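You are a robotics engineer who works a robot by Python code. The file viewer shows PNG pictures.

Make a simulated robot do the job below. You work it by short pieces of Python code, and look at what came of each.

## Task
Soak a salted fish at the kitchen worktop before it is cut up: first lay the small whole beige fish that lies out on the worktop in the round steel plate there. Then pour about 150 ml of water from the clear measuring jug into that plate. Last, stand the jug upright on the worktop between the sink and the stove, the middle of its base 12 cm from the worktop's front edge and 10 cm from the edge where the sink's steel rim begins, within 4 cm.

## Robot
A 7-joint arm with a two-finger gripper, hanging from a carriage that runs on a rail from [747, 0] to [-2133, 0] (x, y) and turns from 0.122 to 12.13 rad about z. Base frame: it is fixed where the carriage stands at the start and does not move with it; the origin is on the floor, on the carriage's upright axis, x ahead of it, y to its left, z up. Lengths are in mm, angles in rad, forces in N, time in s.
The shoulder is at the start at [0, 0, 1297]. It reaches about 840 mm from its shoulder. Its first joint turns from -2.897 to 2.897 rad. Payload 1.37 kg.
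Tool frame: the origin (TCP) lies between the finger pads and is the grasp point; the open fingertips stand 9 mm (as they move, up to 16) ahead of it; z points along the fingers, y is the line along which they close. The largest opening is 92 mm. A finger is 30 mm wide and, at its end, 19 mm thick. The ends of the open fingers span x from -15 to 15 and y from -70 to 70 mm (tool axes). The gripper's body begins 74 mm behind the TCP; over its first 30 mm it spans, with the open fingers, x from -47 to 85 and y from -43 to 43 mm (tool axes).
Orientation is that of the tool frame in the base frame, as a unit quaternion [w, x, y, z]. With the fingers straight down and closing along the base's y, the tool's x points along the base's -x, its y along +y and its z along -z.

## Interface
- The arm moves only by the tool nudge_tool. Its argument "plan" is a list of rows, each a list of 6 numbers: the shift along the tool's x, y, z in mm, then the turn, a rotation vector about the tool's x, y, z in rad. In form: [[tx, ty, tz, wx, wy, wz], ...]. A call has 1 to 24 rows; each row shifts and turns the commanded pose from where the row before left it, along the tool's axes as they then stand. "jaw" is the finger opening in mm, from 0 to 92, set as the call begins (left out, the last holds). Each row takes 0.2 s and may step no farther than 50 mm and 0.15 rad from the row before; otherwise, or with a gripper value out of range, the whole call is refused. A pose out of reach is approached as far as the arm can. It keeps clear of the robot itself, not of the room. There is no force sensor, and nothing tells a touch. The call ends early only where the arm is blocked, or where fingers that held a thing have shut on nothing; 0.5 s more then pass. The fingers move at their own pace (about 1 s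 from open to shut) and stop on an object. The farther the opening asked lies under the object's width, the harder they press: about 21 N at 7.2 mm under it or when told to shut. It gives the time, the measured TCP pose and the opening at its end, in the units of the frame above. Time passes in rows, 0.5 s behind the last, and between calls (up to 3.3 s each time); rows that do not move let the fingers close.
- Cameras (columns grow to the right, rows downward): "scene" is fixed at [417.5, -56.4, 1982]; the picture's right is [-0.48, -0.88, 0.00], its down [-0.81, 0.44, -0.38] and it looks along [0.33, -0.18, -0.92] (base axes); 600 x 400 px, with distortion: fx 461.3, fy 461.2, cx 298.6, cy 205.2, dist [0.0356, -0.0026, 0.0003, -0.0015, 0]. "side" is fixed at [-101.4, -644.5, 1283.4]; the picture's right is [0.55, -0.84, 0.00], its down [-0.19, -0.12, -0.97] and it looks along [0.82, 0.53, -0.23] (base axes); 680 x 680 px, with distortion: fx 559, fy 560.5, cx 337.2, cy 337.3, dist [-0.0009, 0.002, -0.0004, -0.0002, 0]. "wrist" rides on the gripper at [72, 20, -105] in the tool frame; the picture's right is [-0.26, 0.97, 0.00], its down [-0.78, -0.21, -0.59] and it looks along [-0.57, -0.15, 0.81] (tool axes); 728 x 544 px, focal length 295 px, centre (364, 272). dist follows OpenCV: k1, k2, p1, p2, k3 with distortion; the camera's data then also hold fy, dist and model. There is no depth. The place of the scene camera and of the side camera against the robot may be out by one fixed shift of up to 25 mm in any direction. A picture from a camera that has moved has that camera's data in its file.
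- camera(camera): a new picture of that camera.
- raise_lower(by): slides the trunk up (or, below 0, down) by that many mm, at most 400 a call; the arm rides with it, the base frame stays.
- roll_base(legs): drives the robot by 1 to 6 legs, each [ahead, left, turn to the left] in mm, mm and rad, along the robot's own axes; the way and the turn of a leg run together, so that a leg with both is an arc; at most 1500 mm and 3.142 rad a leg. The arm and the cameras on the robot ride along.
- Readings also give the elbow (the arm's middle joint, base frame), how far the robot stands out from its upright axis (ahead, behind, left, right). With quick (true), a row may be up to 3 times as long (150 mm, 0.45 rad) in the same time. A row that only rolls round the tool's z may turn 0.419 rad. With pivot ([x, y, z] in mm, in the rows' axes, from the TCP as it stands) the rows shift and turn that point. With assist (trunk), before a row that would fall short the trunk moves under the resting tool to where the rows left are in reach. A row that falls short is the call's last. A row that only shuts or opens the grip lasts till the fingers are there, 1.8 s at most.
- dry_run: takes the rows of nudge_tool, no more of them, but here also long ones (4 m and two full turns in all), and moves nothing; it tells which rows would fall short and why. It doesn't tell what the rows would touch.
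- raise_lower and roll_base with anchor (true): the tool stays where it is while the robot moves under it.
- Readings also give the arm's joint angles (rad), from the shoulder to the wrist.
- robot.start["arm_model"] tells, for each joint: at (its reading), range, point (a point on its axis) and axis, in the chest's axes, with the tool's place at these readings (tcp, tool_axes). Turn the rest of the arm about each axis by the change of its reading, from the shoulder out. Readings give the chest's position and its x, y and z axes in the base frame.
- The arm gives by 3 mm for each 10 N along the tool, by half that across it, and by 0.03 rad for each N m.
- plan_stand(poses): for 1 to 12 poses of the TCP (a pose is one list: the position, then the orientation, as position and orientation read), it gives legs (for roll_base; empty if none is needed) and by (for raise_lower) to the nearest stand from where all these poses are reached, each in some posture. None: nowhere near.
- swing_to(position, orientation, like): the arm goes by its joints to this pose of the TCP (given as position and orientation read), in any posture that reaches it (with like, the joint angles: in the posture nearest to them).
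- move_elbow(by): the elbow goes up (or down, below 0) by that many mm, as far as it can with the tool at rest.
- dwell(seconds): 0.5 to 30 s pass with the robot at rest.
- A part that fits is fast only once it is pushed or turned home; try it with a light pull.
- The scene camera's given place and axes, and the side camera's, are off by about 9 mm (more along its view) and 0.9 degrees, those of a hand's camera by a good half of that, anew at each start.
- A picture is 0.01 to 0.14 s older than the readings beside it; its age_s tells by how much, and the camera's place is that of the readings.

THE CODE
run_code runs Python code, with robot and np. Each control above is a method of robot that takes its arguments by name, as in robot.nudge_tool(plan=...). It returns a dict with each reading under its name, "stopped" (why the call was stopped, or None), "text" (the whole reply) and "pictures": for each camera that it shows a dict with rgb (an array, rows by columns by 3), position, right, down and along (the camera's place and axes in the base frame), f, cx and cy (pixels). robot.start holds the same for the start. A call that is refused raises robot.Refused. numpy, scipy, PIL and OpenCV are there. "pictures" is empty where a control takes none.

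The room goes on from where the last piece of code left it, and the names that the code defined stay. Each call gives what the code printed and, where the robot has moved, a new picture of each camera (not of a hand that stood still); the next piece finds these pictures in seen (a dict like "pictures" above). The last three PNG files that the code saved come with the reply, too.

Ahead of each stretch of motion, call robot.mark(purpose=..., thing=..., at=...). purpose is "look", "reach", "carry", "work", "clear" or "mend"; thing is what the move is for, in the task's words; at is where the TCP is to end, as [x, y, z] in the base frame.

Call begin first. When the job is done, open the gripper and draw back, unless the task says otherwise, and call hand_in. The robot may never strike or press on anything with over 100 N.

Request:
begin()

```text
The code runs in /workdir/runs/start0.
time: 0.0
position: [343.3, 144.1, 1000.9]
orientation: [0.0, -0.001, 1.0, 0.0]
grip_width: 91.6
joint angles: [-0.557, -0.463, 1.646, 0.826, 0.0, -2.011, 0.557]
elbow: [75.5, 46.7, 1128.4]
trunk travel left (down, up): [-336.0, 324.0]
robot x, y, heading: [3.0, 2.6, -0.001]
stands out: [390.0, 140.0, 244.0, 121.0]
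chest position: [0.3, 0.5, 1296.3]
chest axes: [[1.0, 0.0, 0.0], [0.0, 1.0, 0.0], [0.0, 0.0, 1.0]]
at 0 s; pictures: scene, wrist, side
```

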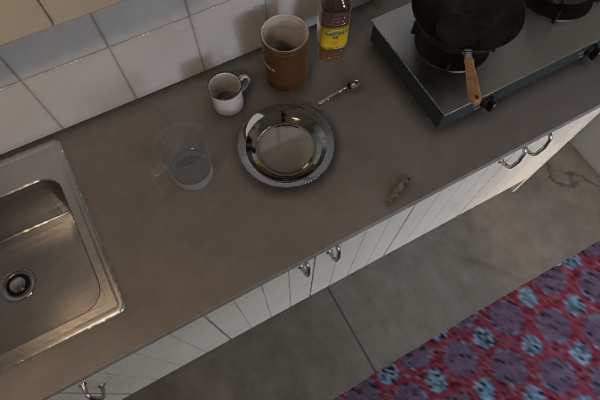

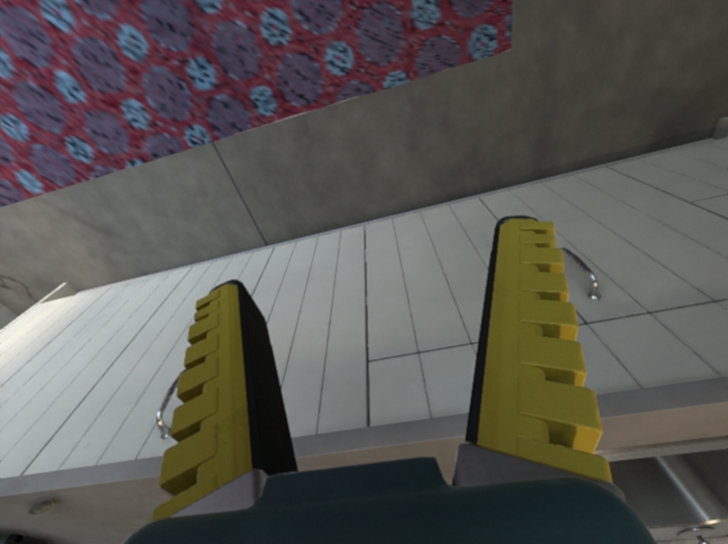

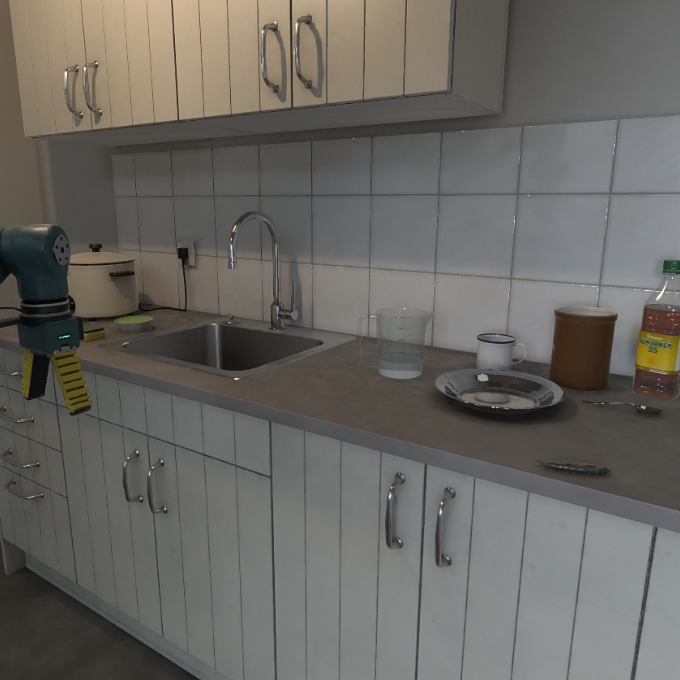

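```python
import pprint
s=robot.start
for k,v in s.items():
    if k!='pictures': print(k, v)
for k,p in s['pictures'].items():
    print(k,{a:b for a,b in p.items() if a!='rgb'})
from PIL import Image
def crop(p,box,sc,name):
    im=Image.fromarray(p['rgb'] if isinstance(p,dict) else p).crop(box)
    im=im.resize((int(im.width*sc),int(im.height*sc)),Image.BICUBIC); im.save(name)
P=s['pictures']
crop(P['scene'],(120,60,440,260),4,'a.png')
crop(P['side'],(340,270,680,500),4,'b.png')
```

```text
stopped None
text time: 0.0
position: [343.3, 144.1, 1000.9]
orientation: [0.0, -0.001, 1.0, 0.0]
grip_width: 91.6
joint angles: [-0.557, -0.463, 1.646, 0.826, 0.0, -2.011, 0.557]
elbow: [75.5, 46.7, 1128.4]
trunk travel left (down, up): [-336.0, 324.0]
robot x, y, heading: [3.0, 2.6, -0.001]
stands out: [390.0, 140.0, 244.0, 121.0]
chest position: [0.3, 0.5, 1296.3]
chest axes: [[1.0, 0.0, 0.0], [0.0, 1.0, 0.0], [0.0, 0.0, 1.0]]
time 0.0
position [343.3, 144.1, 1000.9]
orientation [0.0, -0.001, 1.0, 0.0]
grip_width 91.6
joint angles [-0.557, -0.463, 1.646, 0.826, 0.0, -2.011, 0.557]
elbow [75.5, 46.7, 1128.4]
trunk travel left (down, up) [-336.0, 324.0]
robot x, y, heading [3.0, 2.6, -0.001]
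stands out [390.0, 140.0, 244.0, 121.0]
chest position [0.3, 0.5, 1296.3]
chest axes [[1.0, 0.0, 0.0], [0.0, 1.0, 0.0], [0.0, 0.0, 1.0]]
arm_model {'at': [-0.55763, -0.46181, 1.64585, 0.82606, 0.0, -2.00992, 0.55763], 'range': [[-2.86234, 2.86234], [-1.15192, 2.16421], [-0.45379, 1.65806], [0.03491, 2.56563], [-2.86234, 2.86234], [-2.00713, 2.00713], [-3.00197, 3.00197]], 'point': [[0.0, 0.0, 98.3], [0.0, 0.0, 0.0], [-58.9, -36.8, -139.5], [74.8, 46.6, -165.9], [159.0, 99.2, -158.0], [343.1, 142.8, -73.8], [343.1, 142.8, -143.8]], 'axis': [[0.0, 0.0, -1.0], [0.5291, -0.8485, 0.0], [0.5291, -0.8485, 0.0], [0.5291, -0.8485, 0.0], [0.768, 0.4789, 0.4251], [0.5291, -0.8486, 0.0], [0.0, -0.0001, -1.0]], 'slides': [False, False, False, False, False, False, False], 'tcp': [343.1, 142.7, -296.8], 'tool_axes': [[-1.0, 0.0, 0.0], [0.0, 1.0, -0.0001], [0.0, -0.0001, -1.0]]}
scene {'position': array([ 417.5,  -56.4, 1982. ]), 'right': array([-0.4776, -0.8786,  0.    ]), 'down': array([-0.8124,  0.4416, -0.3807]), 'along': array([ 0.3345, -0.1818, -0.9247]), 'f': 461.3, 'cx': 298.6, 'cy': 205.2, 'fy': 461.2, 'dist': array([ 0.0356, -0.0026,  0.0003, -0.0015,  0.    ]), 'model': 'radial', 'age_s': 0.085}
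wrist {'position': array([ 271.3,  162.5, 1105.4]), 'right': array([2.618e-01, 9.651e-01, 1.000e-04]), 'down': array([ 0.7789, -0.2113,  0.5906]), 'along': array([ 0.57  , -0.1545, -0.807 ]), 'f': 294.6, 'cx': 364.0, 'cy': 272.0, 'age_s': 0.079}
side {'position': array([-101.4, -644.5, 1283.4]), 'right': array([ 0.5461, -0.8377,  0.    ]), 'down': array([-0.1917, -0.125 , -0.9735]), 'along': array([ 0.8155,  0.5316, -0.2289]), 'f': 559.0, 'cx': 337.2, 'cy': 337.3, 'fy': 560.5, 'dist': array([-0.0009,  0.002 , -0.0004, -0.0002,  0.    ]), 'model': 'radial', 'age_s': 0.097}
at 0 s; pictures: a.png, b.png
```

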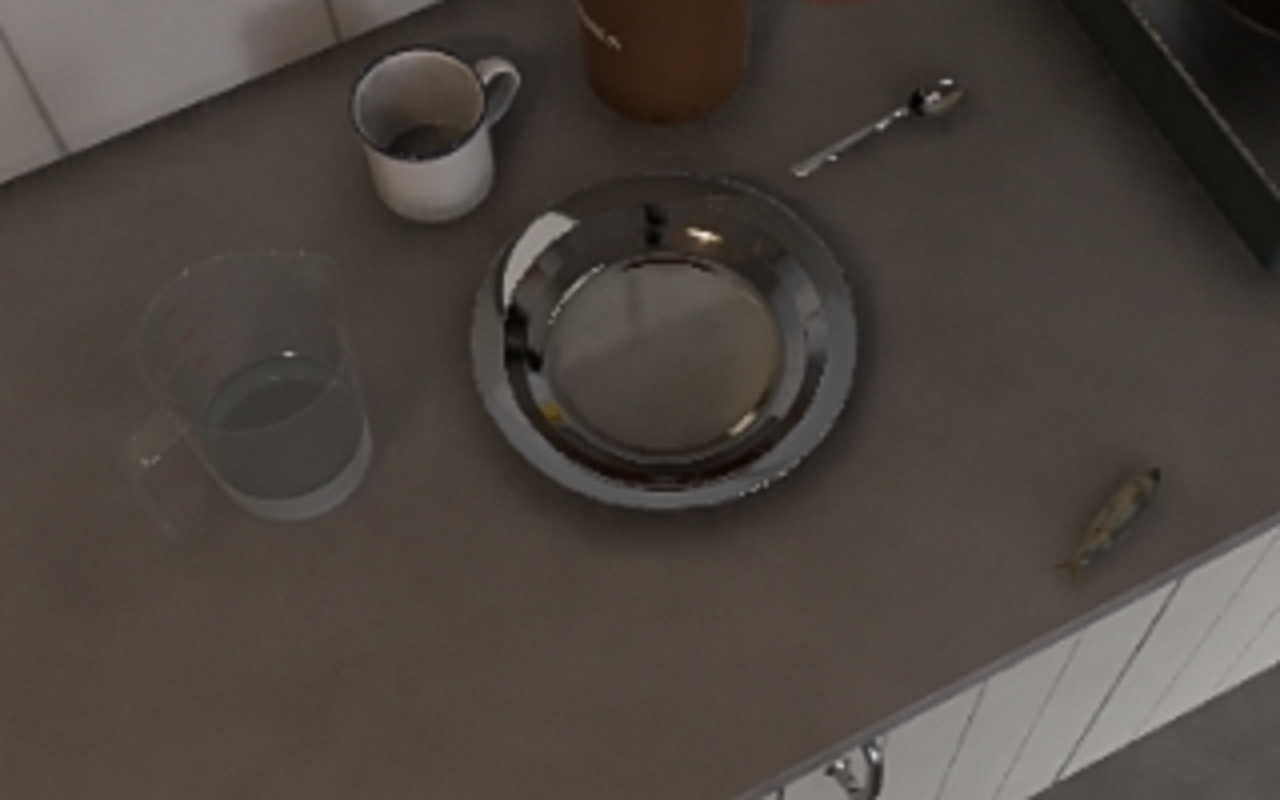

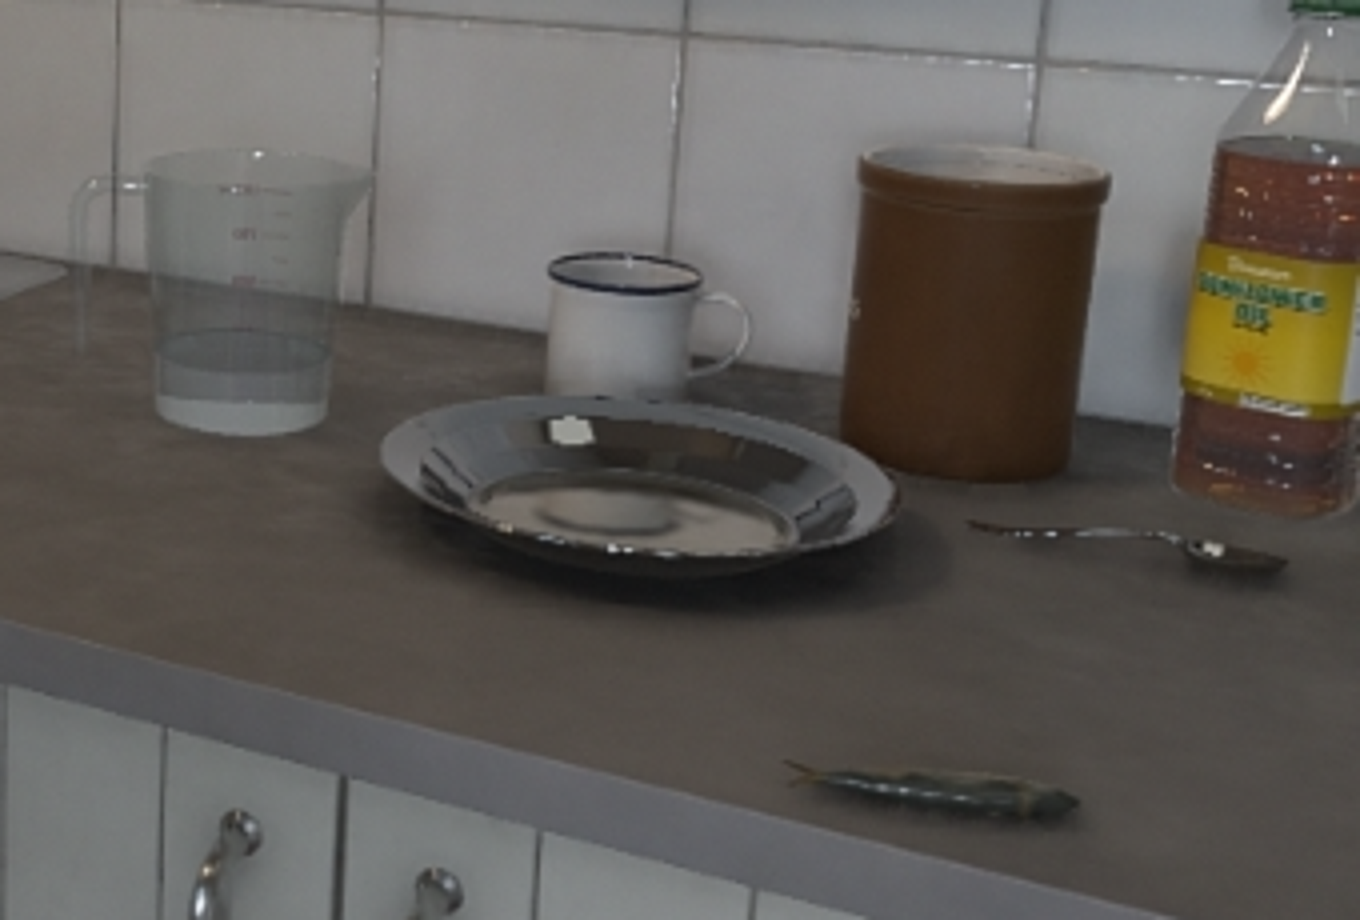

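```python
import cv2
from scipy.spatial.transform import Rotation as Rot
from scipy.optimize import least_squares
def ray(c,u,v):
    fy=c.get('fy',c['f'])
    K=np.array([[c['f'],0,c['cx']],[0,fy,c['cy']],[0,0,1.]])
    d=np.array(c.get('dist',np.zeros(5)),float)
    x,y=cv2.undistortPoints(np.array([[[u,v]]],float),K,d)[0,0]
    r=x*np.array(c['right'])+y*np.array(c['down'])+np.array(c['along'])
    return np.array(c['position'],float), r/np.linalg.norm(r)
def proj(c,X):
    X=np.atleast_2d(np.array(X,float))-np.array(c['position'])
    Y=np.stack([X@np.array(c['right']),X@np.array(c['down']),X@np.array(c['along'])],1)
    fy=c.get('fy',c['f'])
    K=np.array([[c['f'],0,c['cx']],[0,fy,c['cy']],[0,0,1.]])
    d=np.array(c.get('dist',np.zeros(5)),float)
    return cv2.projectPoints(Y,np.zeros(3),np.zeros(3),K,d)[0][:,0]
def onz(c,u,v,z):
    o,r=ray(c,u,v); return o+r*(z-o[2])/r[2]
def tri(obs):
    A=np.zeros((3,3));b=np.zeros(3);L=[]
    for c,u,v in obs:
        o,r=ray(c,u,v);M=np.eye(3)-np.outer(r,r);A+=M;b+=M@o;L.append((o,M))
    X=np.linalg.solve(A,b)
    return X,[round(float(np.linalg.norm(M@(X-o))),1) for o,M in L]
np.set_printoptions(precision=3,suppress=True)
sc,sd=P['scene'],P['side']
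A=lambda x,y:(120+(x+.5)/4-.5,60+(y+.5)/4-.5)
B=lambda x,y:(340+(x+.5)/4-.5,270+(y+.5)/4-.5)
for n,a,b in [('fishnose',(1159,469),(1080,802)),('fishtail',(1072,563),(808,774)),('spoon end',(796,173),(968,524)),('spoon tip',(966,88),(1287,564)),('mug',(419,104),(625,272)),('spout',(335,258),(372,176)),('plate',(664,339),(640,475))]:
    print(n,tri([(sc,*A(*a)),(sd,*B(*b))]))
ims=[robot.camera(camera='side')['pictures']['side']['rgb'].astype(float) for i in range(3)]
print(np.abs(ims[0]-ims[1]).mean())
r=robot.camera(camera='scene');print(r['text'])
```

```text
fishnose (array([ 742.063, -563.525,  905.724]), [5.7, 5.7])
fishtail (array([ 712.429, -476.049,  906.435]), [3.9, 3.9])
spoon end (array([1055.858, -470.691,  900.513]), [5.3, 5.3])
spoon tip (array([1056.31 , -609.342,  907.361]), [5.6, 5.6])
mug (array([1176.732, -251.24 ,  977.674]), [6.9, 6.9])
spout (array([1048.123, -146.006, 1045.865]), [4.6, 4.6])
plate (array([ 974.04 , -325.404,  921.846]), [8.5, 8.5])
0.8009010957324106
taken
at 0 s; pictures: none, as the robot has not moved
```

```python
def avg(cam,n=12):
    L=[robot.camera(camera=cam)['pictures'][cam] for i in range(n)]
    c=dict(L[-1]); c['f32']=np.mean([l['rgb'].astype(np.float32) for l in L],0); c['rgb']=np.clip(c['f32']+.5,0,255).astype(np.uint8); return c
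def show(c,box,s,name,lo=None,hi=None,pts=None,grid=0):
    im=c['f32'] if 'f32' in c else c['rgb'].astype(np.float32)
    x0,y0,x1,y1=box; im=im[y0:y1,x0:x1]
    im=cv2.resize(im,None,fx=s,fy=s,interpolation=cv2.INTER_CUBIC)
    if lo is None: lo=np.percentile(im,0.5)
    if hi is None: hi=np.percentile(im,99.5)
    im=np.ascontiguousarray(np.clip((im-lo)/(hi-lo)*255,0,255).astype(np.uint8))
    if grid:
        for u in range((x0//grid+1)*grid,x1,grid):
            X=int((u-x0+.5)*s); cv2.line(im,(X,0),(X,12),(255,255,0),1); cv2.putText(im,str(u),(X-12,26),0,0.45,(255,255,0),1)
        for v in range((y0//grid+1)*grid,y1,grid):
            Y=int((v-y0+.5)*s); cv2.line(im,(0,Y),(12,Y),(255,255,0),1); cv2.putText(im,str(v),(14,Y+4),0,0.45,(255,255,0),1)
    if pts is not None:
        for u,v in proj(c,pts):
            if abs(u)<5000 and abs(v)<5000: cv2.circle(im,(int((u-x0+.5)*s),int((v-y0+.5)*s)),1,(255,0,0),-1)
    Image.fromarray(im).save(name)
sc0=avg('scene');sd0=avg('side');wr0=avg('wrist')
show(sd0,(345,295,445,390),11,'a.png',grid=10)
show(sc0,(135,110,235,205),11,'b.png',grid=10)
show(sd0,(0,210,150,430),5,'c.png',grid=10)
```

```text
at 0 s; pictures: a.png, b.png, c.png
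```

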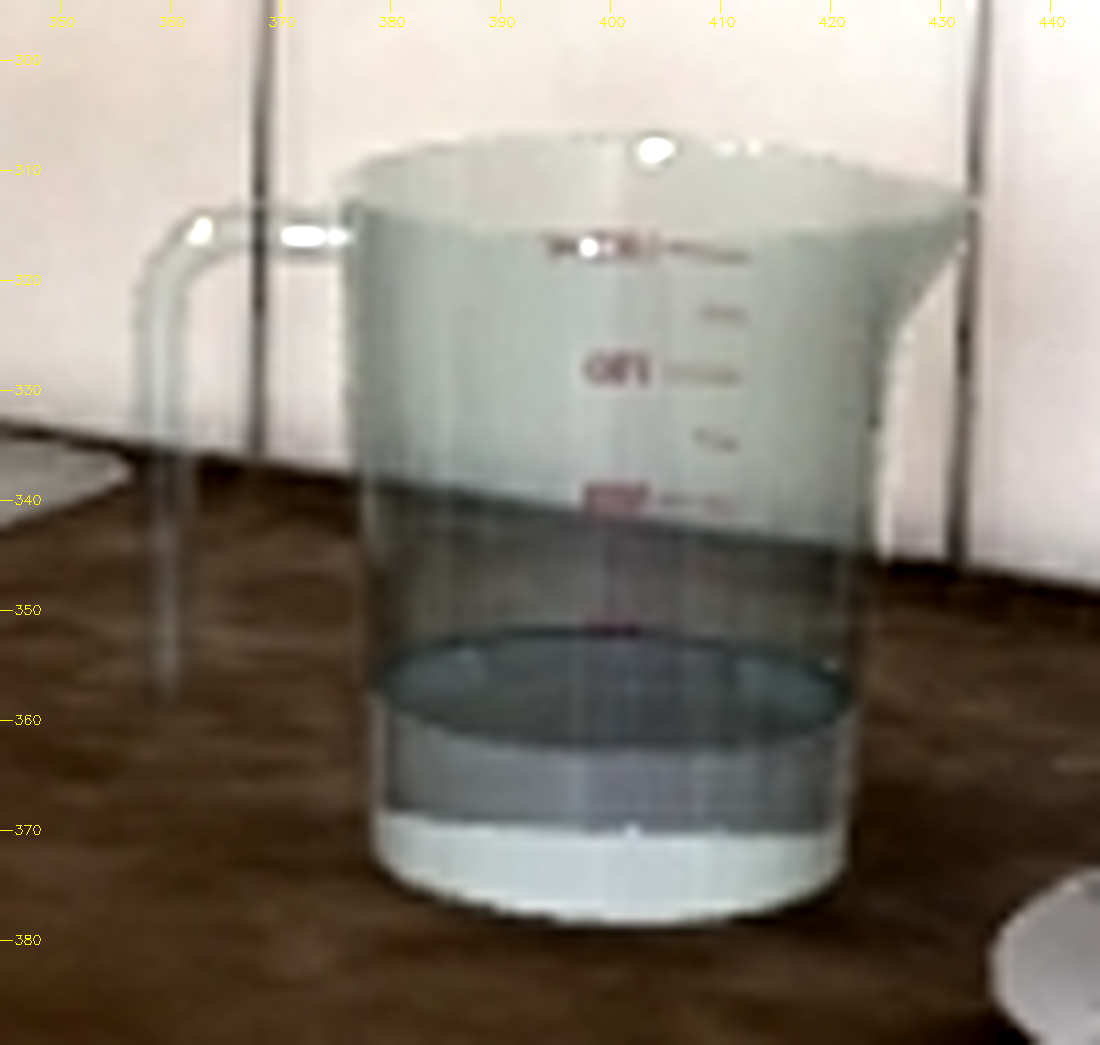

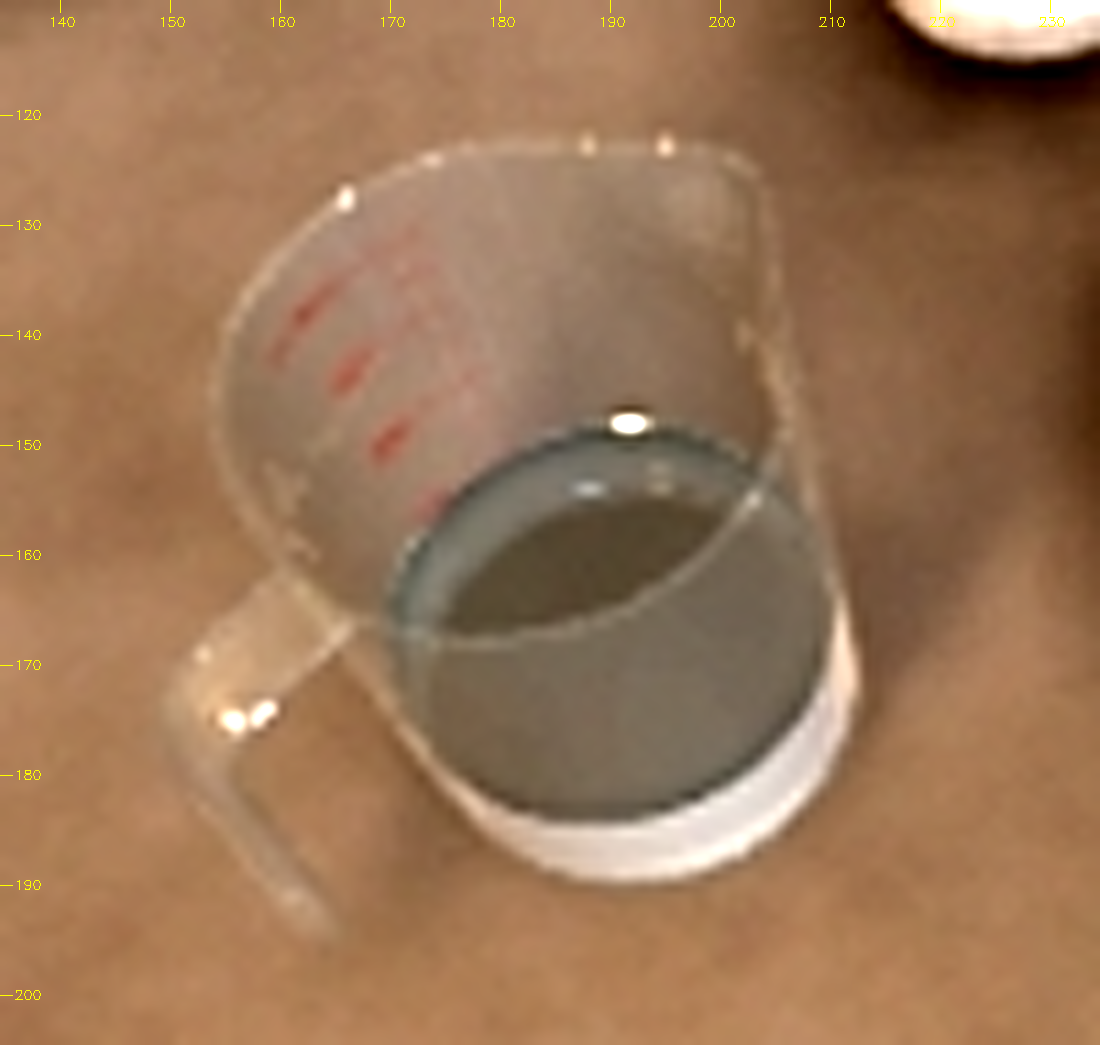

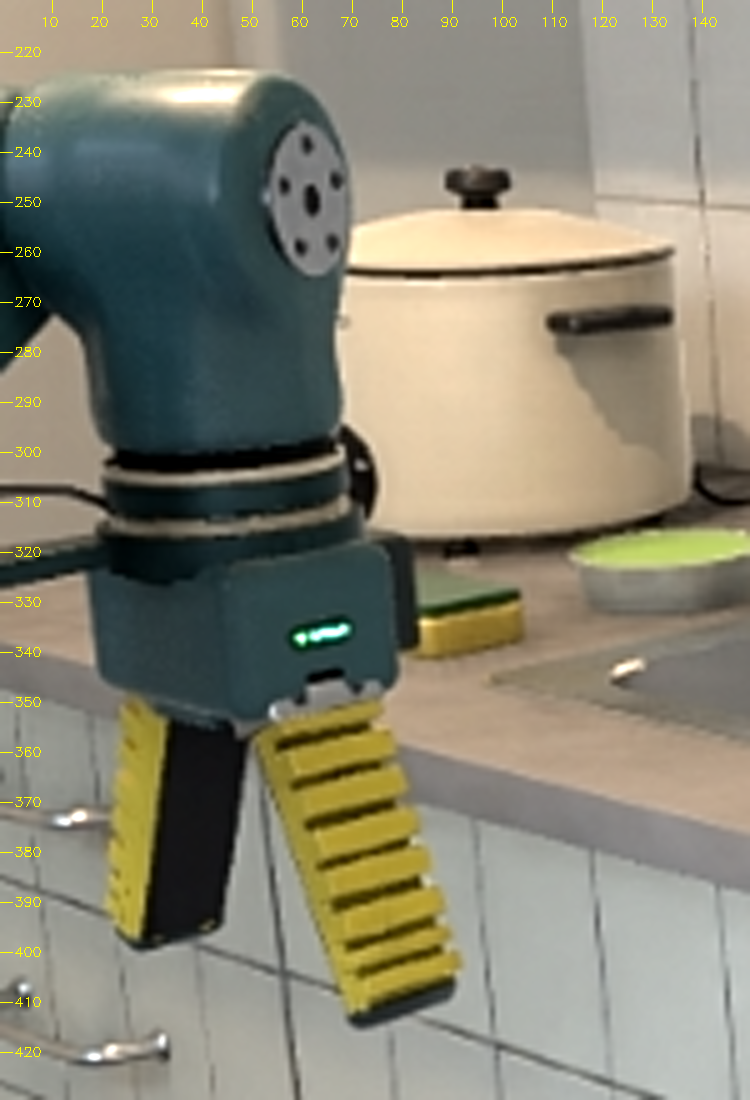

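```python
show(sc0,(0,120,200,400),4,'a.png',grid=20)
show(sd0,(90,300,370,440),5,'b.png',grid=20)
show(wr0,(0,0,728,544),2,'c.png',grid=50,lo=0,hi=200)
for n,a,b in [('handle end',(164,194.5),(359.5,358)),('handle root',(163,164),(376,314)),('spout',(203,124.5),(433,312.5)),('water c',(189.8,166),(400.3,357.2)),('rimc',(180,145.5),(400.3,311.5))]:
    print(n,tri([(sc0,*a),(sd0,*b)]))
for uv in [(50,395),(200,317),(413,204),(599,104)]: print(onz(sc0,*uv,900))
for uv in [(100,364),(270,407),(430,447),(679,510)]: print(onz(sd0,*uv,900))
print(proj(sd0,[[343.3,144.1+y,1000.9-9] for y in(-70,-46,46,70)]))
```

```text
handle end (array([985.866,  10.222, 933.449]), [7.4, 7.4])
handle root (array([1000.747,  -24.12 , 1039.444]), [7.2, 7.2])
spout (array([1047.037, -145.829, 1048.105]), [6.0, 6.0])
water c (array([1024.794,  -77.114,  939.259]), [7.2, 7.2])
rimc (array([1021.369,  -76.49 , 1047.391]), [6.5, 6.5])
[676.936 406.784 900.   ]
[672.969  62.375 900.   ]
[ 673.22  -525.667  900.   ]
[  678.72 -1138.61   900.  ]
[698.777 582.32  900.   ]
[693.936  31.157 900.   ]
[ 692.486 -308.168  900.   ]
[ 688.684 -658.62   900.   ]
[[ 89.769 412.34 ]
 [ 79.959 409.135]
 [ 45.002 397.715]
 [ 36.517 394.943]]
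at 0 s; pictures: a.png, b.png, c.png
```

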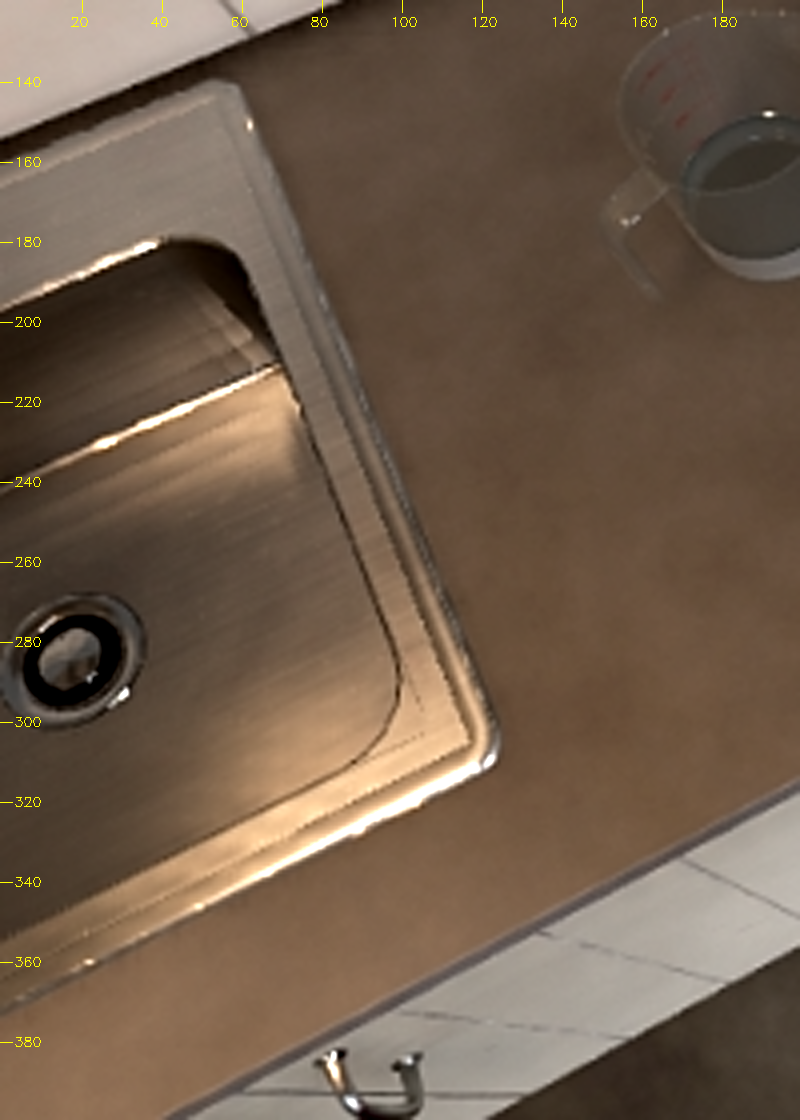

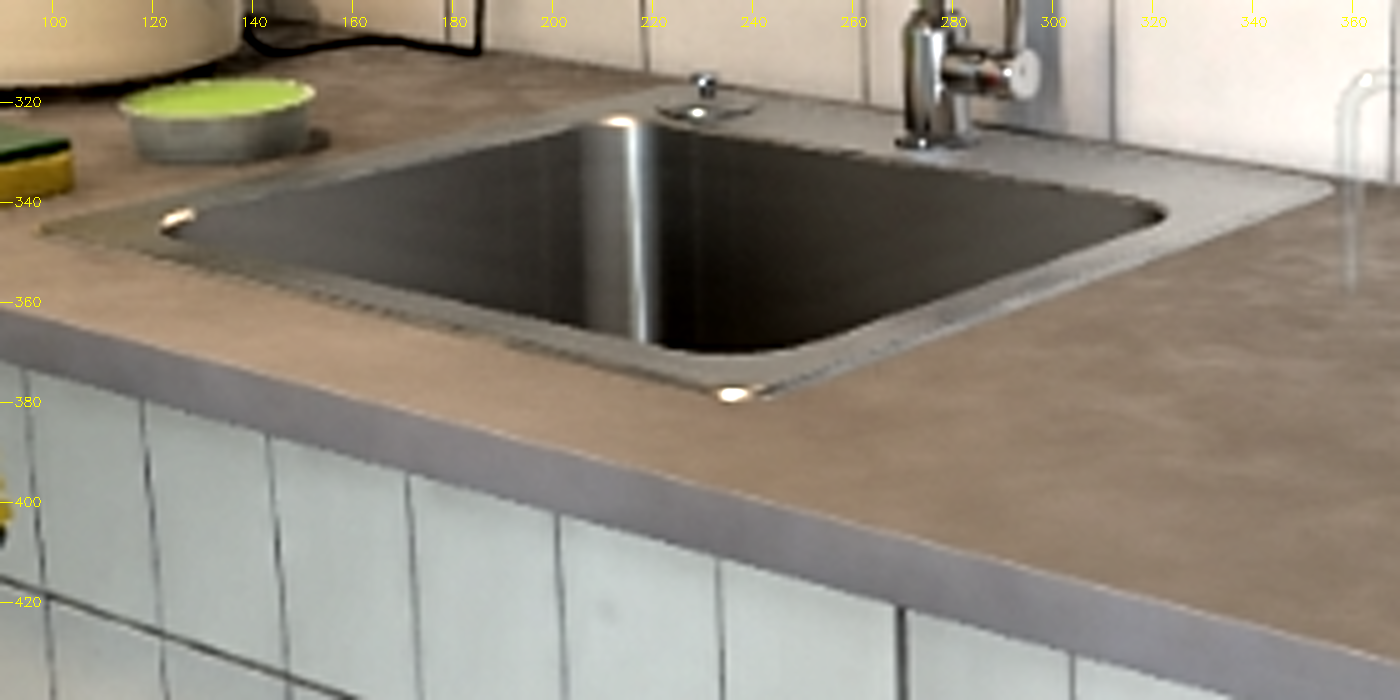

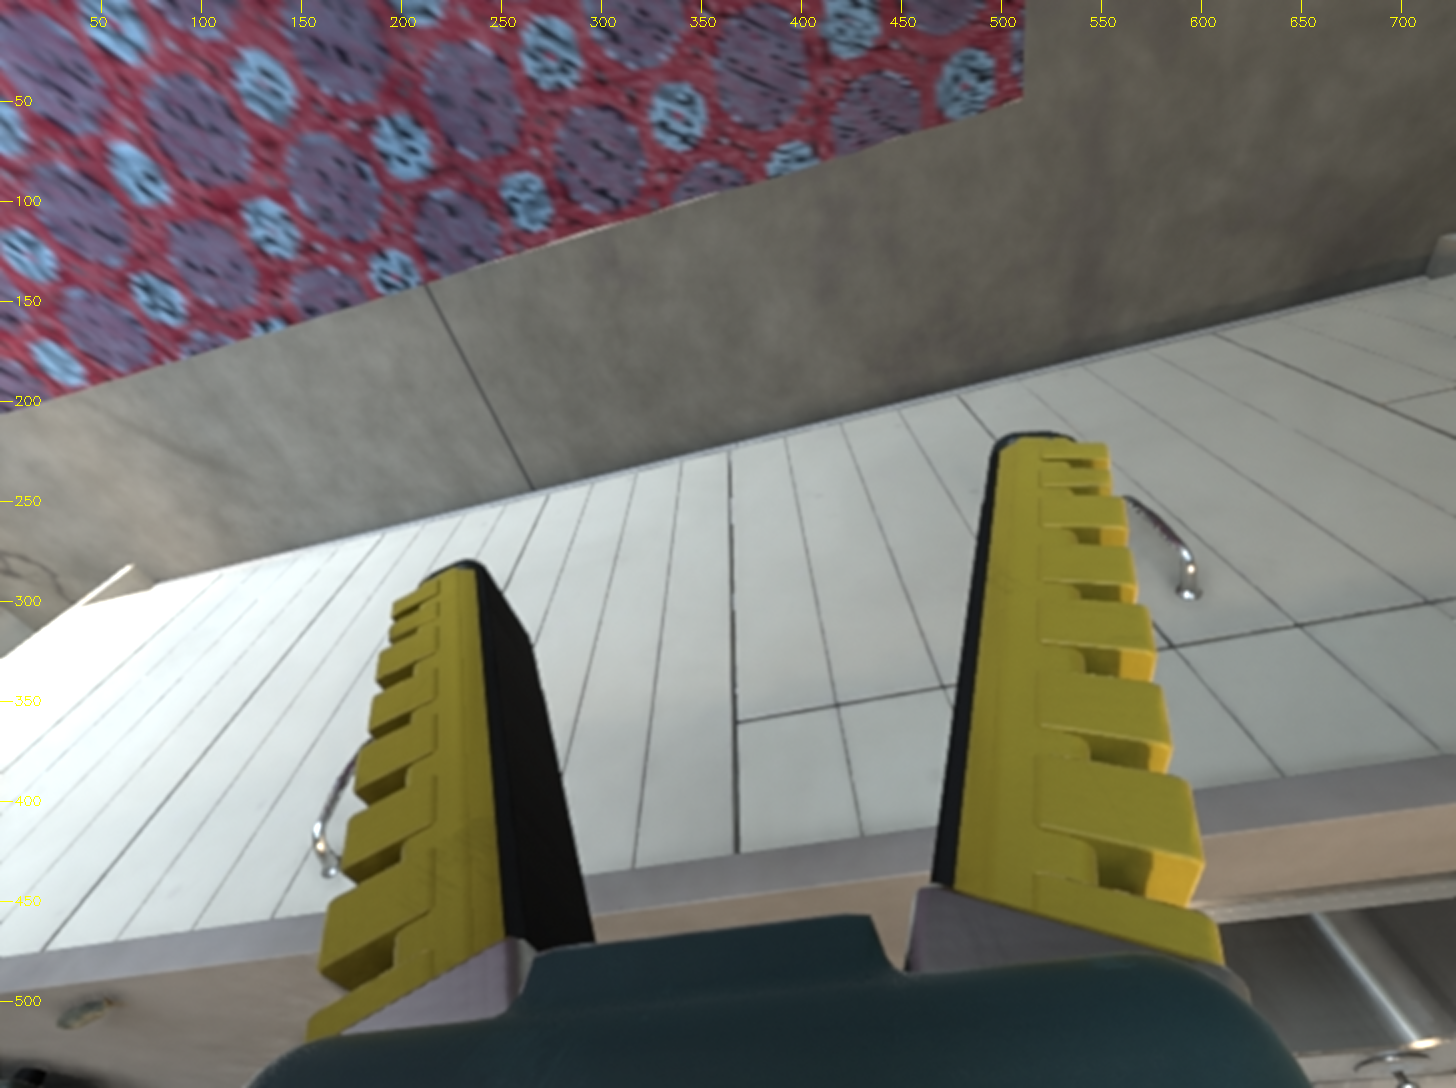

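```python
am=robot.start['arm_model']
q0=np.array(am['at']);PT=np.array(am['point']);AX=np.array(am['axis']);AX/=np.linalg.norm(AX,axis=1)[:,None];RG=np.array(am['range'])
T0=np.array(am['tcp']);R0=np.array(am['tool_axes']).T
def fk(q,pts=False):
    R=np.eye(3);t=np.zeros(3);L=[]
    for i in range(7):
        L.append(R@PT[i]+t)
        Ri=Rot.from_rotvec(AX[i]*(q[i]-q0[i])).as_matrix()
        t=R@(PT[i]-Ri@PT[i])+t;R=R@Ri
    return (R@T0+t,R@R0,np.array(L)) if pts else (R@T0+t,R@R0)
def ik(p,R,qs,ch):
    qs=np.clip(qs,RG[:,0]+1e-4,RG[:,1]-1e-4)
    def f(q):
        pp,RR=fk(q); return np.r_[pp+ch-p,300*Rot.from_matrix(RR@R.T).as_rotvec(),0.5*(q-qs)]
    r=least_squares(f,qs,bounds=(RG[:,0],RG[:,1]));return r.x,np.linalg.norm(r.fun[:6])
def q2R(q): return Rot.from_quat([q[1],q[2],q[3],q[0]]).as_matrix()
def R2q(R):
    x=Rot.from_matrix(R).as_quat();return [float(x[3]),float(x[0]),float(x[1]),float(x[2])]
Rz=lambda d:Rot.from_euler('z',d,degrees=True).as_matrix()
Ry=lambda d:Rot.from_euler('y',d,degrees=True).as_matrix()
Rx=lambda d:Rot.from_euler('x',d,degrees=True).as_matrix()
RD=np.diag([-1.,1,-1])
def ori(yaw,pitch=90): return Rz(yaw)@Ry(-(90-pitch))@RD
def interp(p0,Ra,p1,Rb,n):
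    w=Rot.from_matrix(Rb@Ra.T).as_rotvec()
    return [(np.array(p0)+(np.array(p1)-np.array(p0))*s,Rot.from_rotvec(w*s).as_matrix()@Ra) for s in np.arange(1,n+1)/n]
def sim(way,ch,q,n=6):
    for i in range(1,len(way)):
        m=0
        for p,R in interp(*way[i-1][1:],*way[i][1:],n):
            q,e=ik(p,R,q,ch);m=max(m,e)
        print(way[i][0],np.round(way[i][1]),np.round(q,2),round(m,1),'minz',np.round(fk(q,1)[2][2:6,2].min()+ch[2]))
    return q
def pourpose(lip,yaw,th,pitch=25):
    Rj=Rz(yaw)@Rx(th)   # jug frame: y to handle, x away from hand
    return np.array(lip)+Rj@np.array([0,95+72,-58.]),Rj@ori(0,pitch)
for xc in (520,):
  ch=np.array([xc,0,1297.])
  way=[('s',[343+xc,144,1001],ori(0)),('fish up',[727,-520,1000],ori(-71)),('fish',[727,-520,917],ori(-71)),('up',[760,-500,1000],ori(-71)),('plate up',[974,-325,990],ori(-71)),('plate',[974,-325,922],ori(-71)),('up',[940,-300,1010],ori(-60)),
   ('pre',[986-75,10-32,1025],ori(22,25)),('g',[986,10,988],ori(22,25)),('lift',[986,10,1040],ori(22,25))]
  way+=[('p%d'%t,*pourpose([960,-290,z],10,t)) for t,z in((30,1060),(60,1000),(85,975),(30,1060))]
  way+=[('pl',[800,185,1030],ori(0,25)),('pl',[800,185,988],ori(0,25))]
  sim(way,ch,q0)
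# wall cabinet
for uv in [(502,113),(451,92),(24,136)]:
    o,r=ray(sd0,*uv); print([np.round(o+r*(x-o[0])/r[0]) for x in (950,1280)])
print([onz(sc0,*uv,900) for uv in [(123,300),(63,150),(60,130),(200,73)]])
```

```text
fish up [ 727 -520 1000] [ 1.08  0.74  0.73  0.28  0.   -1.76  0.16] 14.9 minz 1182.0
fish [ 727 -520  917] [ 1.08  0.74  0.56  0.26  0.   -1.57  0.16] 0.0 minz 1140.0
up [ 760 -500 1000] [ 1.01  0.7   0.77  0.3   0.   -1.78  0.23] 0.0 minz 1178.0
plate up [ 974 -325  990] [ 0.51  0.72  0.73  0.29  0.   -1.75  0.73] 0.0 minz 1178.0
plate [ 974 -325  922] [ 0.51  0.73  0.59  0.27  0.   -1.59  0.73] 0.0 minz 1142.0
up [ 940 -300 1010] [ 0.5   0.44  1.01  0.45  0.   -1.9   0.54] 0.0 minz 1156.0
pre [ 911  -22 1025] [ 0.23 -0.92  1.04  1.92  0.63 -1.08 -0.62] 0.0 minz 1052.0
g [986  10 988] [ 0.05 -0.67  0.99  1.61  0.5  -0.9  -0.52] 0.0 minz 1038.0
lift [ 986   10 1040] [ 0.04 -0.67  1.08  1.67  0.45 -1.03 -0.43] 0.0 minz 1046.0
p30 [ 930. -119. 1093.] [ 0.62 -0.67  1.22  1.69  0.93 -1.42 -0.18] 0.0 minz 1060.0
p60 [ 937. -158. 1116.] [ 0.82 -0.45  1.23  1.4   1.29 -1.54  0.16] 0.0 minz 1071.0
p85 [ 947. -219. 1136.] [ 0.95 -0.17  1.16  1.09  1.53 -1.58  0.43] 0.0 minz 1087.0
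p30 [ 930. -119. 1093.] [ 0.62 -0.65  1.19  1.71  0.93 -1.42 -0.17] 0.0 minz 1058.0
pl [ 800  185 1030] [-1.31 -0.79  0.77  1.85 -1.08 -1.46  1.22] 0.0 minz 1021.0
pl [800 185 988] [-1.31 -0.78  0.69  1.78 -1.1  -1.39  1.34] 0.0 minz 1004.0
[array([ 950., -310., 1444.]), array([1280., -206., 1494.])]
[array([ 950., -212., 1488.]), array([1280.,  -76., 1553.])]
[array([ 950., 1256., 1502.]), array([1280., 1852., 1571.])]
[array([794.364, 202.567, 900.   ]), array([1243.988,  201.244,  900.   ]), array([1306.827,  189.128,  900.   ]), array([1302.82 , -216.917,  900.   ])]
at 0 s; pictures: none, as the robot has not moved
```

```python
LOG=[dict(name='start',r=robot.start,wrist=wr0,scene=sc0,side=sd0)]
cur=robot.start
def rec(name,r,n=8):
    global cur,W,SC,SD
    cur=r; print(r['text'])
    W,SC,SD=avg('wrist',n),avg('scene',n),avg('side',n)
    LOG.append(dict(name=name,r=r,wrist=W,scene=SC,side=SD))
robot.mark(purpose='reach',thing='small beige fish',at=[727,-520,917])
r=robot.roll_base(legs=[[525,0,0]])
rec('rolled',r)
show(W,(0,0,728,544),2,'c.png',grid=50,lo=0,hi=220)
```

```text
time: 3.2
position: [869.2, 145.9, 999.5]
orientation: [-0.001, -0.005, 1.0, 0.0]
grip_width: 91.6
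joint angles: [-0.557, -0.463, 1.646, 0.826, 0.0, -2.011, 0.557]
elbow: [601.3, 46.0, 1131.8]
trunk travel left (down, up): [-336.0, 324.0]
robot x, y, heading: [528.2, 0.3, 0.012]
stands out: [390.0, 140.0, 244.0, 121.0]
chest position: [528.8, -0.1, 1296.1]
chest axes: [[0.9999, 0.0104, 0.0001], [-0.0104, 0.9999, 0.0001], [-0.0001, -0.0001, 1.0]]
at 3 s; pictures: scene, wrist, side, c.png
```

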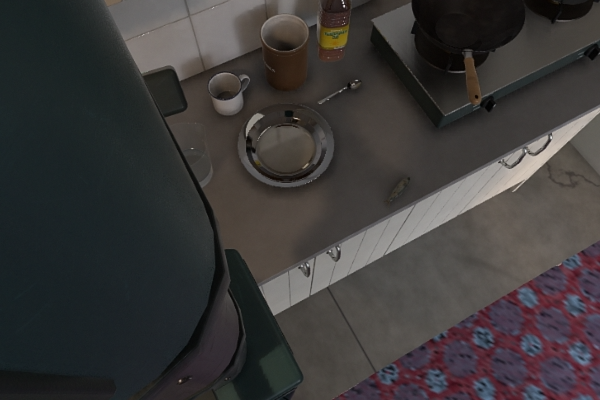

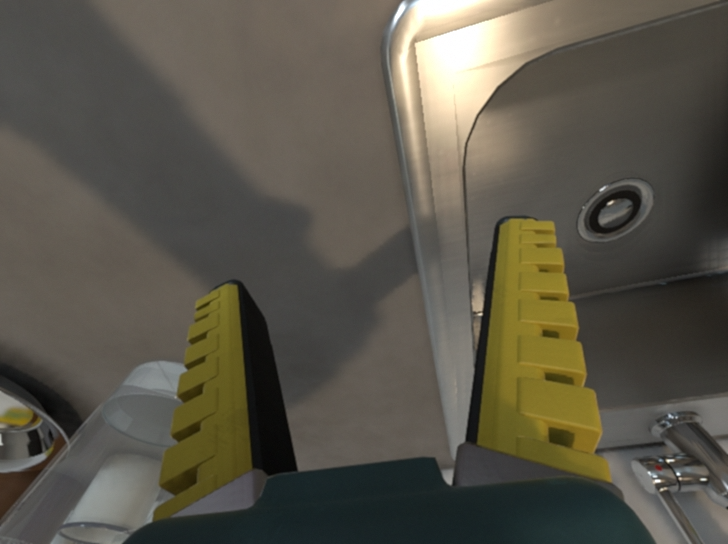

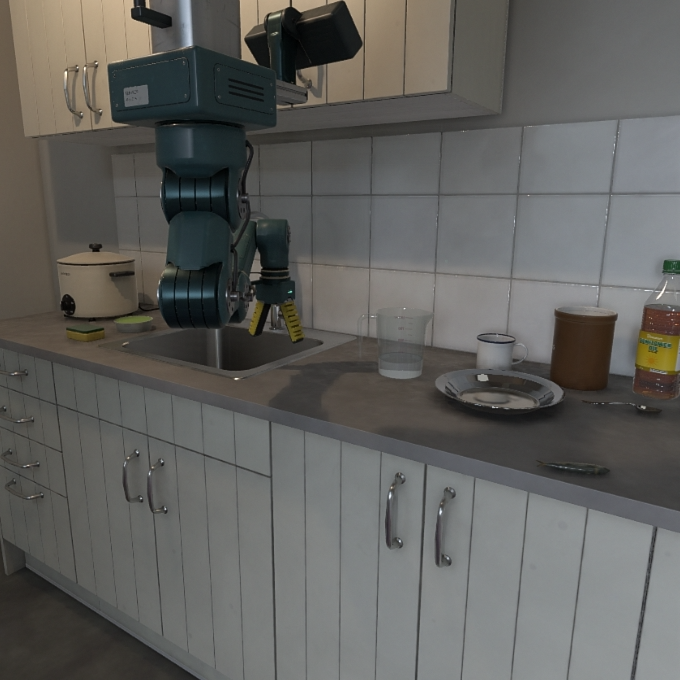

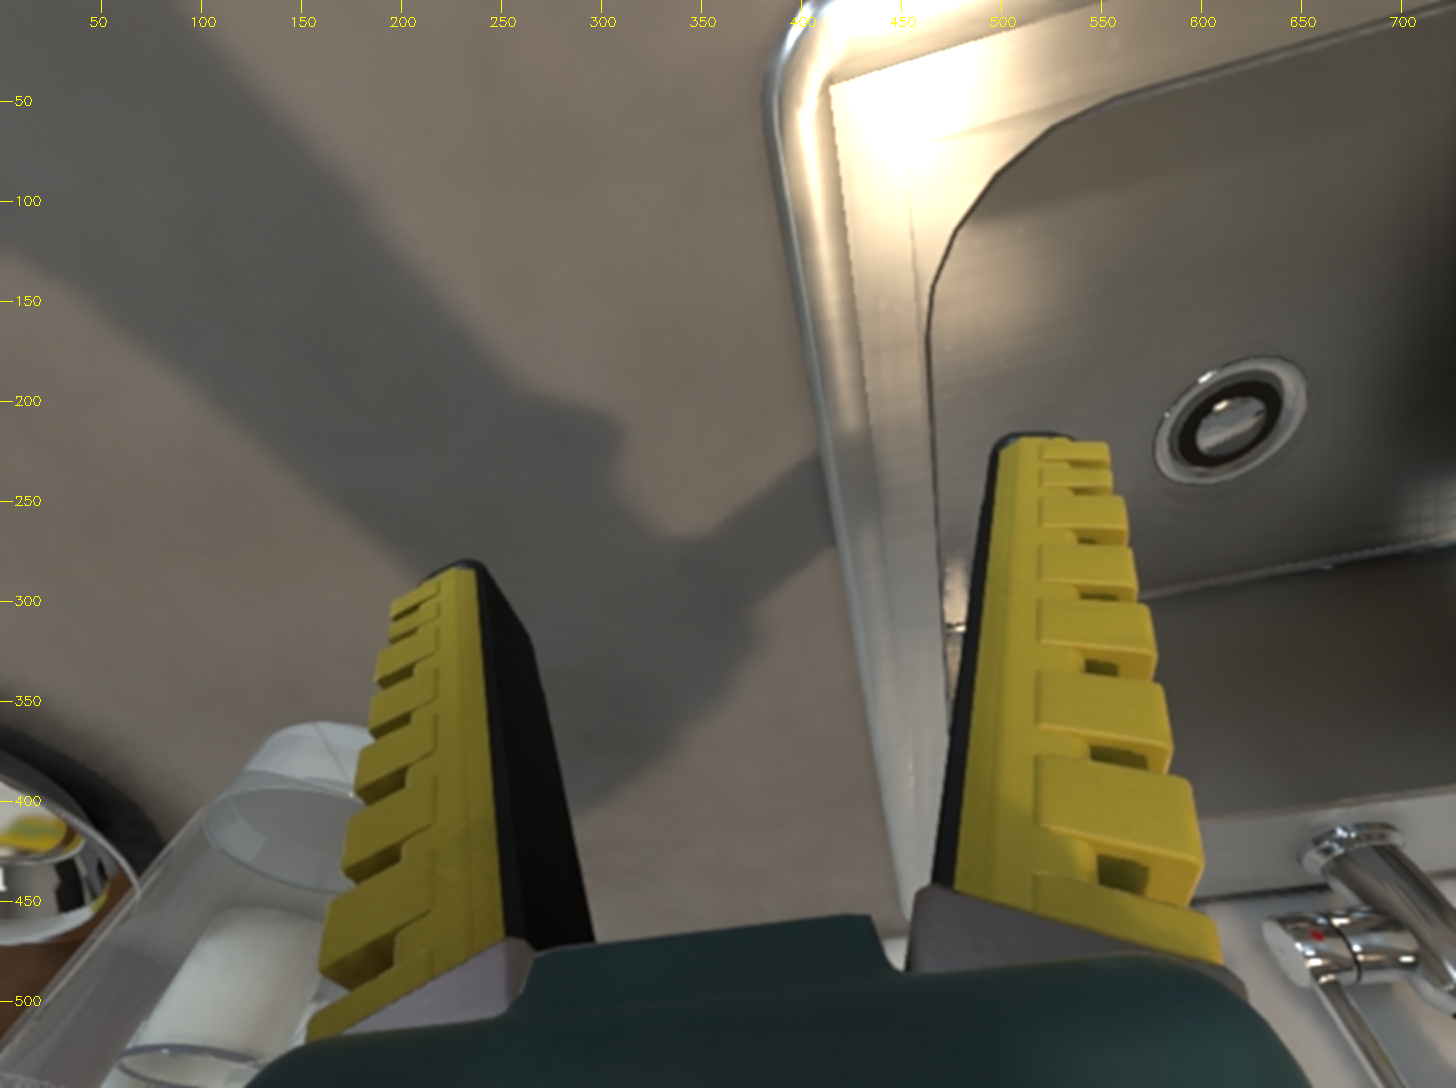

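```python
for uv in [(381,60),(408,220),(434,360),(452,455)]: print(onz(W,*uv,900))
print('drain',tri([(W,615,210),(sc0,18,284)]))
print('corner',tri([(W,415,43),(sc0,116.5,305)]))
print('fish',tri([(wr0,43,506),(sc0,399,188),(sd0,577,468)]))
def pose(r=None):
    r=r or cur; return np.array(r['position'],float),q2R(r['orientation'])
def rows_from(poses,start):
    p,R=start;rows=[]
    for pp,RR in poses:
        rows.append([float(x) for x in np.r_[R.T@(pp-p),Rot.from_matrix(R.T@RR).as_rotvec()]]);p,R=pp,RR
    return rows
from math import comb
def bez(ctrl,Ra,Rb,n,ease=0.5):
    C=np.array(ctrl,float);m=len(C)-1
    tt=np.linspace(0,1,400);Bz=sum(comb(m,i)*((1-tt)**(m-i)*tt**i)[:,None]*C[i] for i in range(m+1))
    L=np.r_[0,np.cumsum(np.linalg.norm(np.diff(Bz,axis=0),axis=1))]
    w=Rot.from_matrix(Rb@Ra.T).as_rotvec();out=[]
    for k in range(1,n+1):
        s=k/n;s=s-ease*np.sin(2*np.pi*s)/(2*np.pi)
        out.append((np.array([np.interp(s*L[-1],L,Bz[:,j]) for j in range(3)]),Rot.from_rotvec(w*s).as_matrix()@Ra))
    return out
p,R=pose()
path=bez([p,[880,-200,1000],[727,-520,985]],R,ori(-71),21)
rows=rows_from(path,(p,R));print(np.abs(np.linalg.norm(np.array(rows)[:,:3],axis=1)).max())
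print([np.round(x[0]) for x in path[::2]])
print(robot.dry_run(plan=rows)['text'])
show(SD,(220,200,330,360),6,'a.png',grid=10,pts=[p+R@np.array([x,y,9]) for x in(-15,15) for y in (-70,-50,50,70)])
```

```text
[802.951 174.64  900.   ]
[904.53  172.718 900.   ]
[1078.807  171.957  900.   ]
[1323.716  171.432  900.   ]
drain (array([1058.719,  483.149,  696.552]), [12.6, 12.6])
corner (array([796.054, 207.829, 894.933]), [13.4, 13.4])
fish (array([ 720.239, -520.729,  922.672]), [14.4, 10.6, 13.4])
49.063422766173986
[array([ 870.,  129., 1000.]), array([870.,  90., 999.]), array([869.,  37., 999.]), array([863., -36., 999.]), array([ 852., -124.,  997.]), array([ 833., -220.,  996.]), array([ 809., -311.,  993.]), array([ 783., -388.,  990.]), array([ 760., -447.,  988.]), array([ 742., -489.,  986.]), array([ 727., -520.,  985.])]
would fall short: row 2, 4 (row 2: joint 3, 6 at its end (1 is at the shoulder); short by 9.0 mm and 0.017 rad; another posture of the arm reaches the last pose; with assist the robot looks for a place from which the rows are in reach)
at 3 s; pictures: scene, wrist, side, a.png
```

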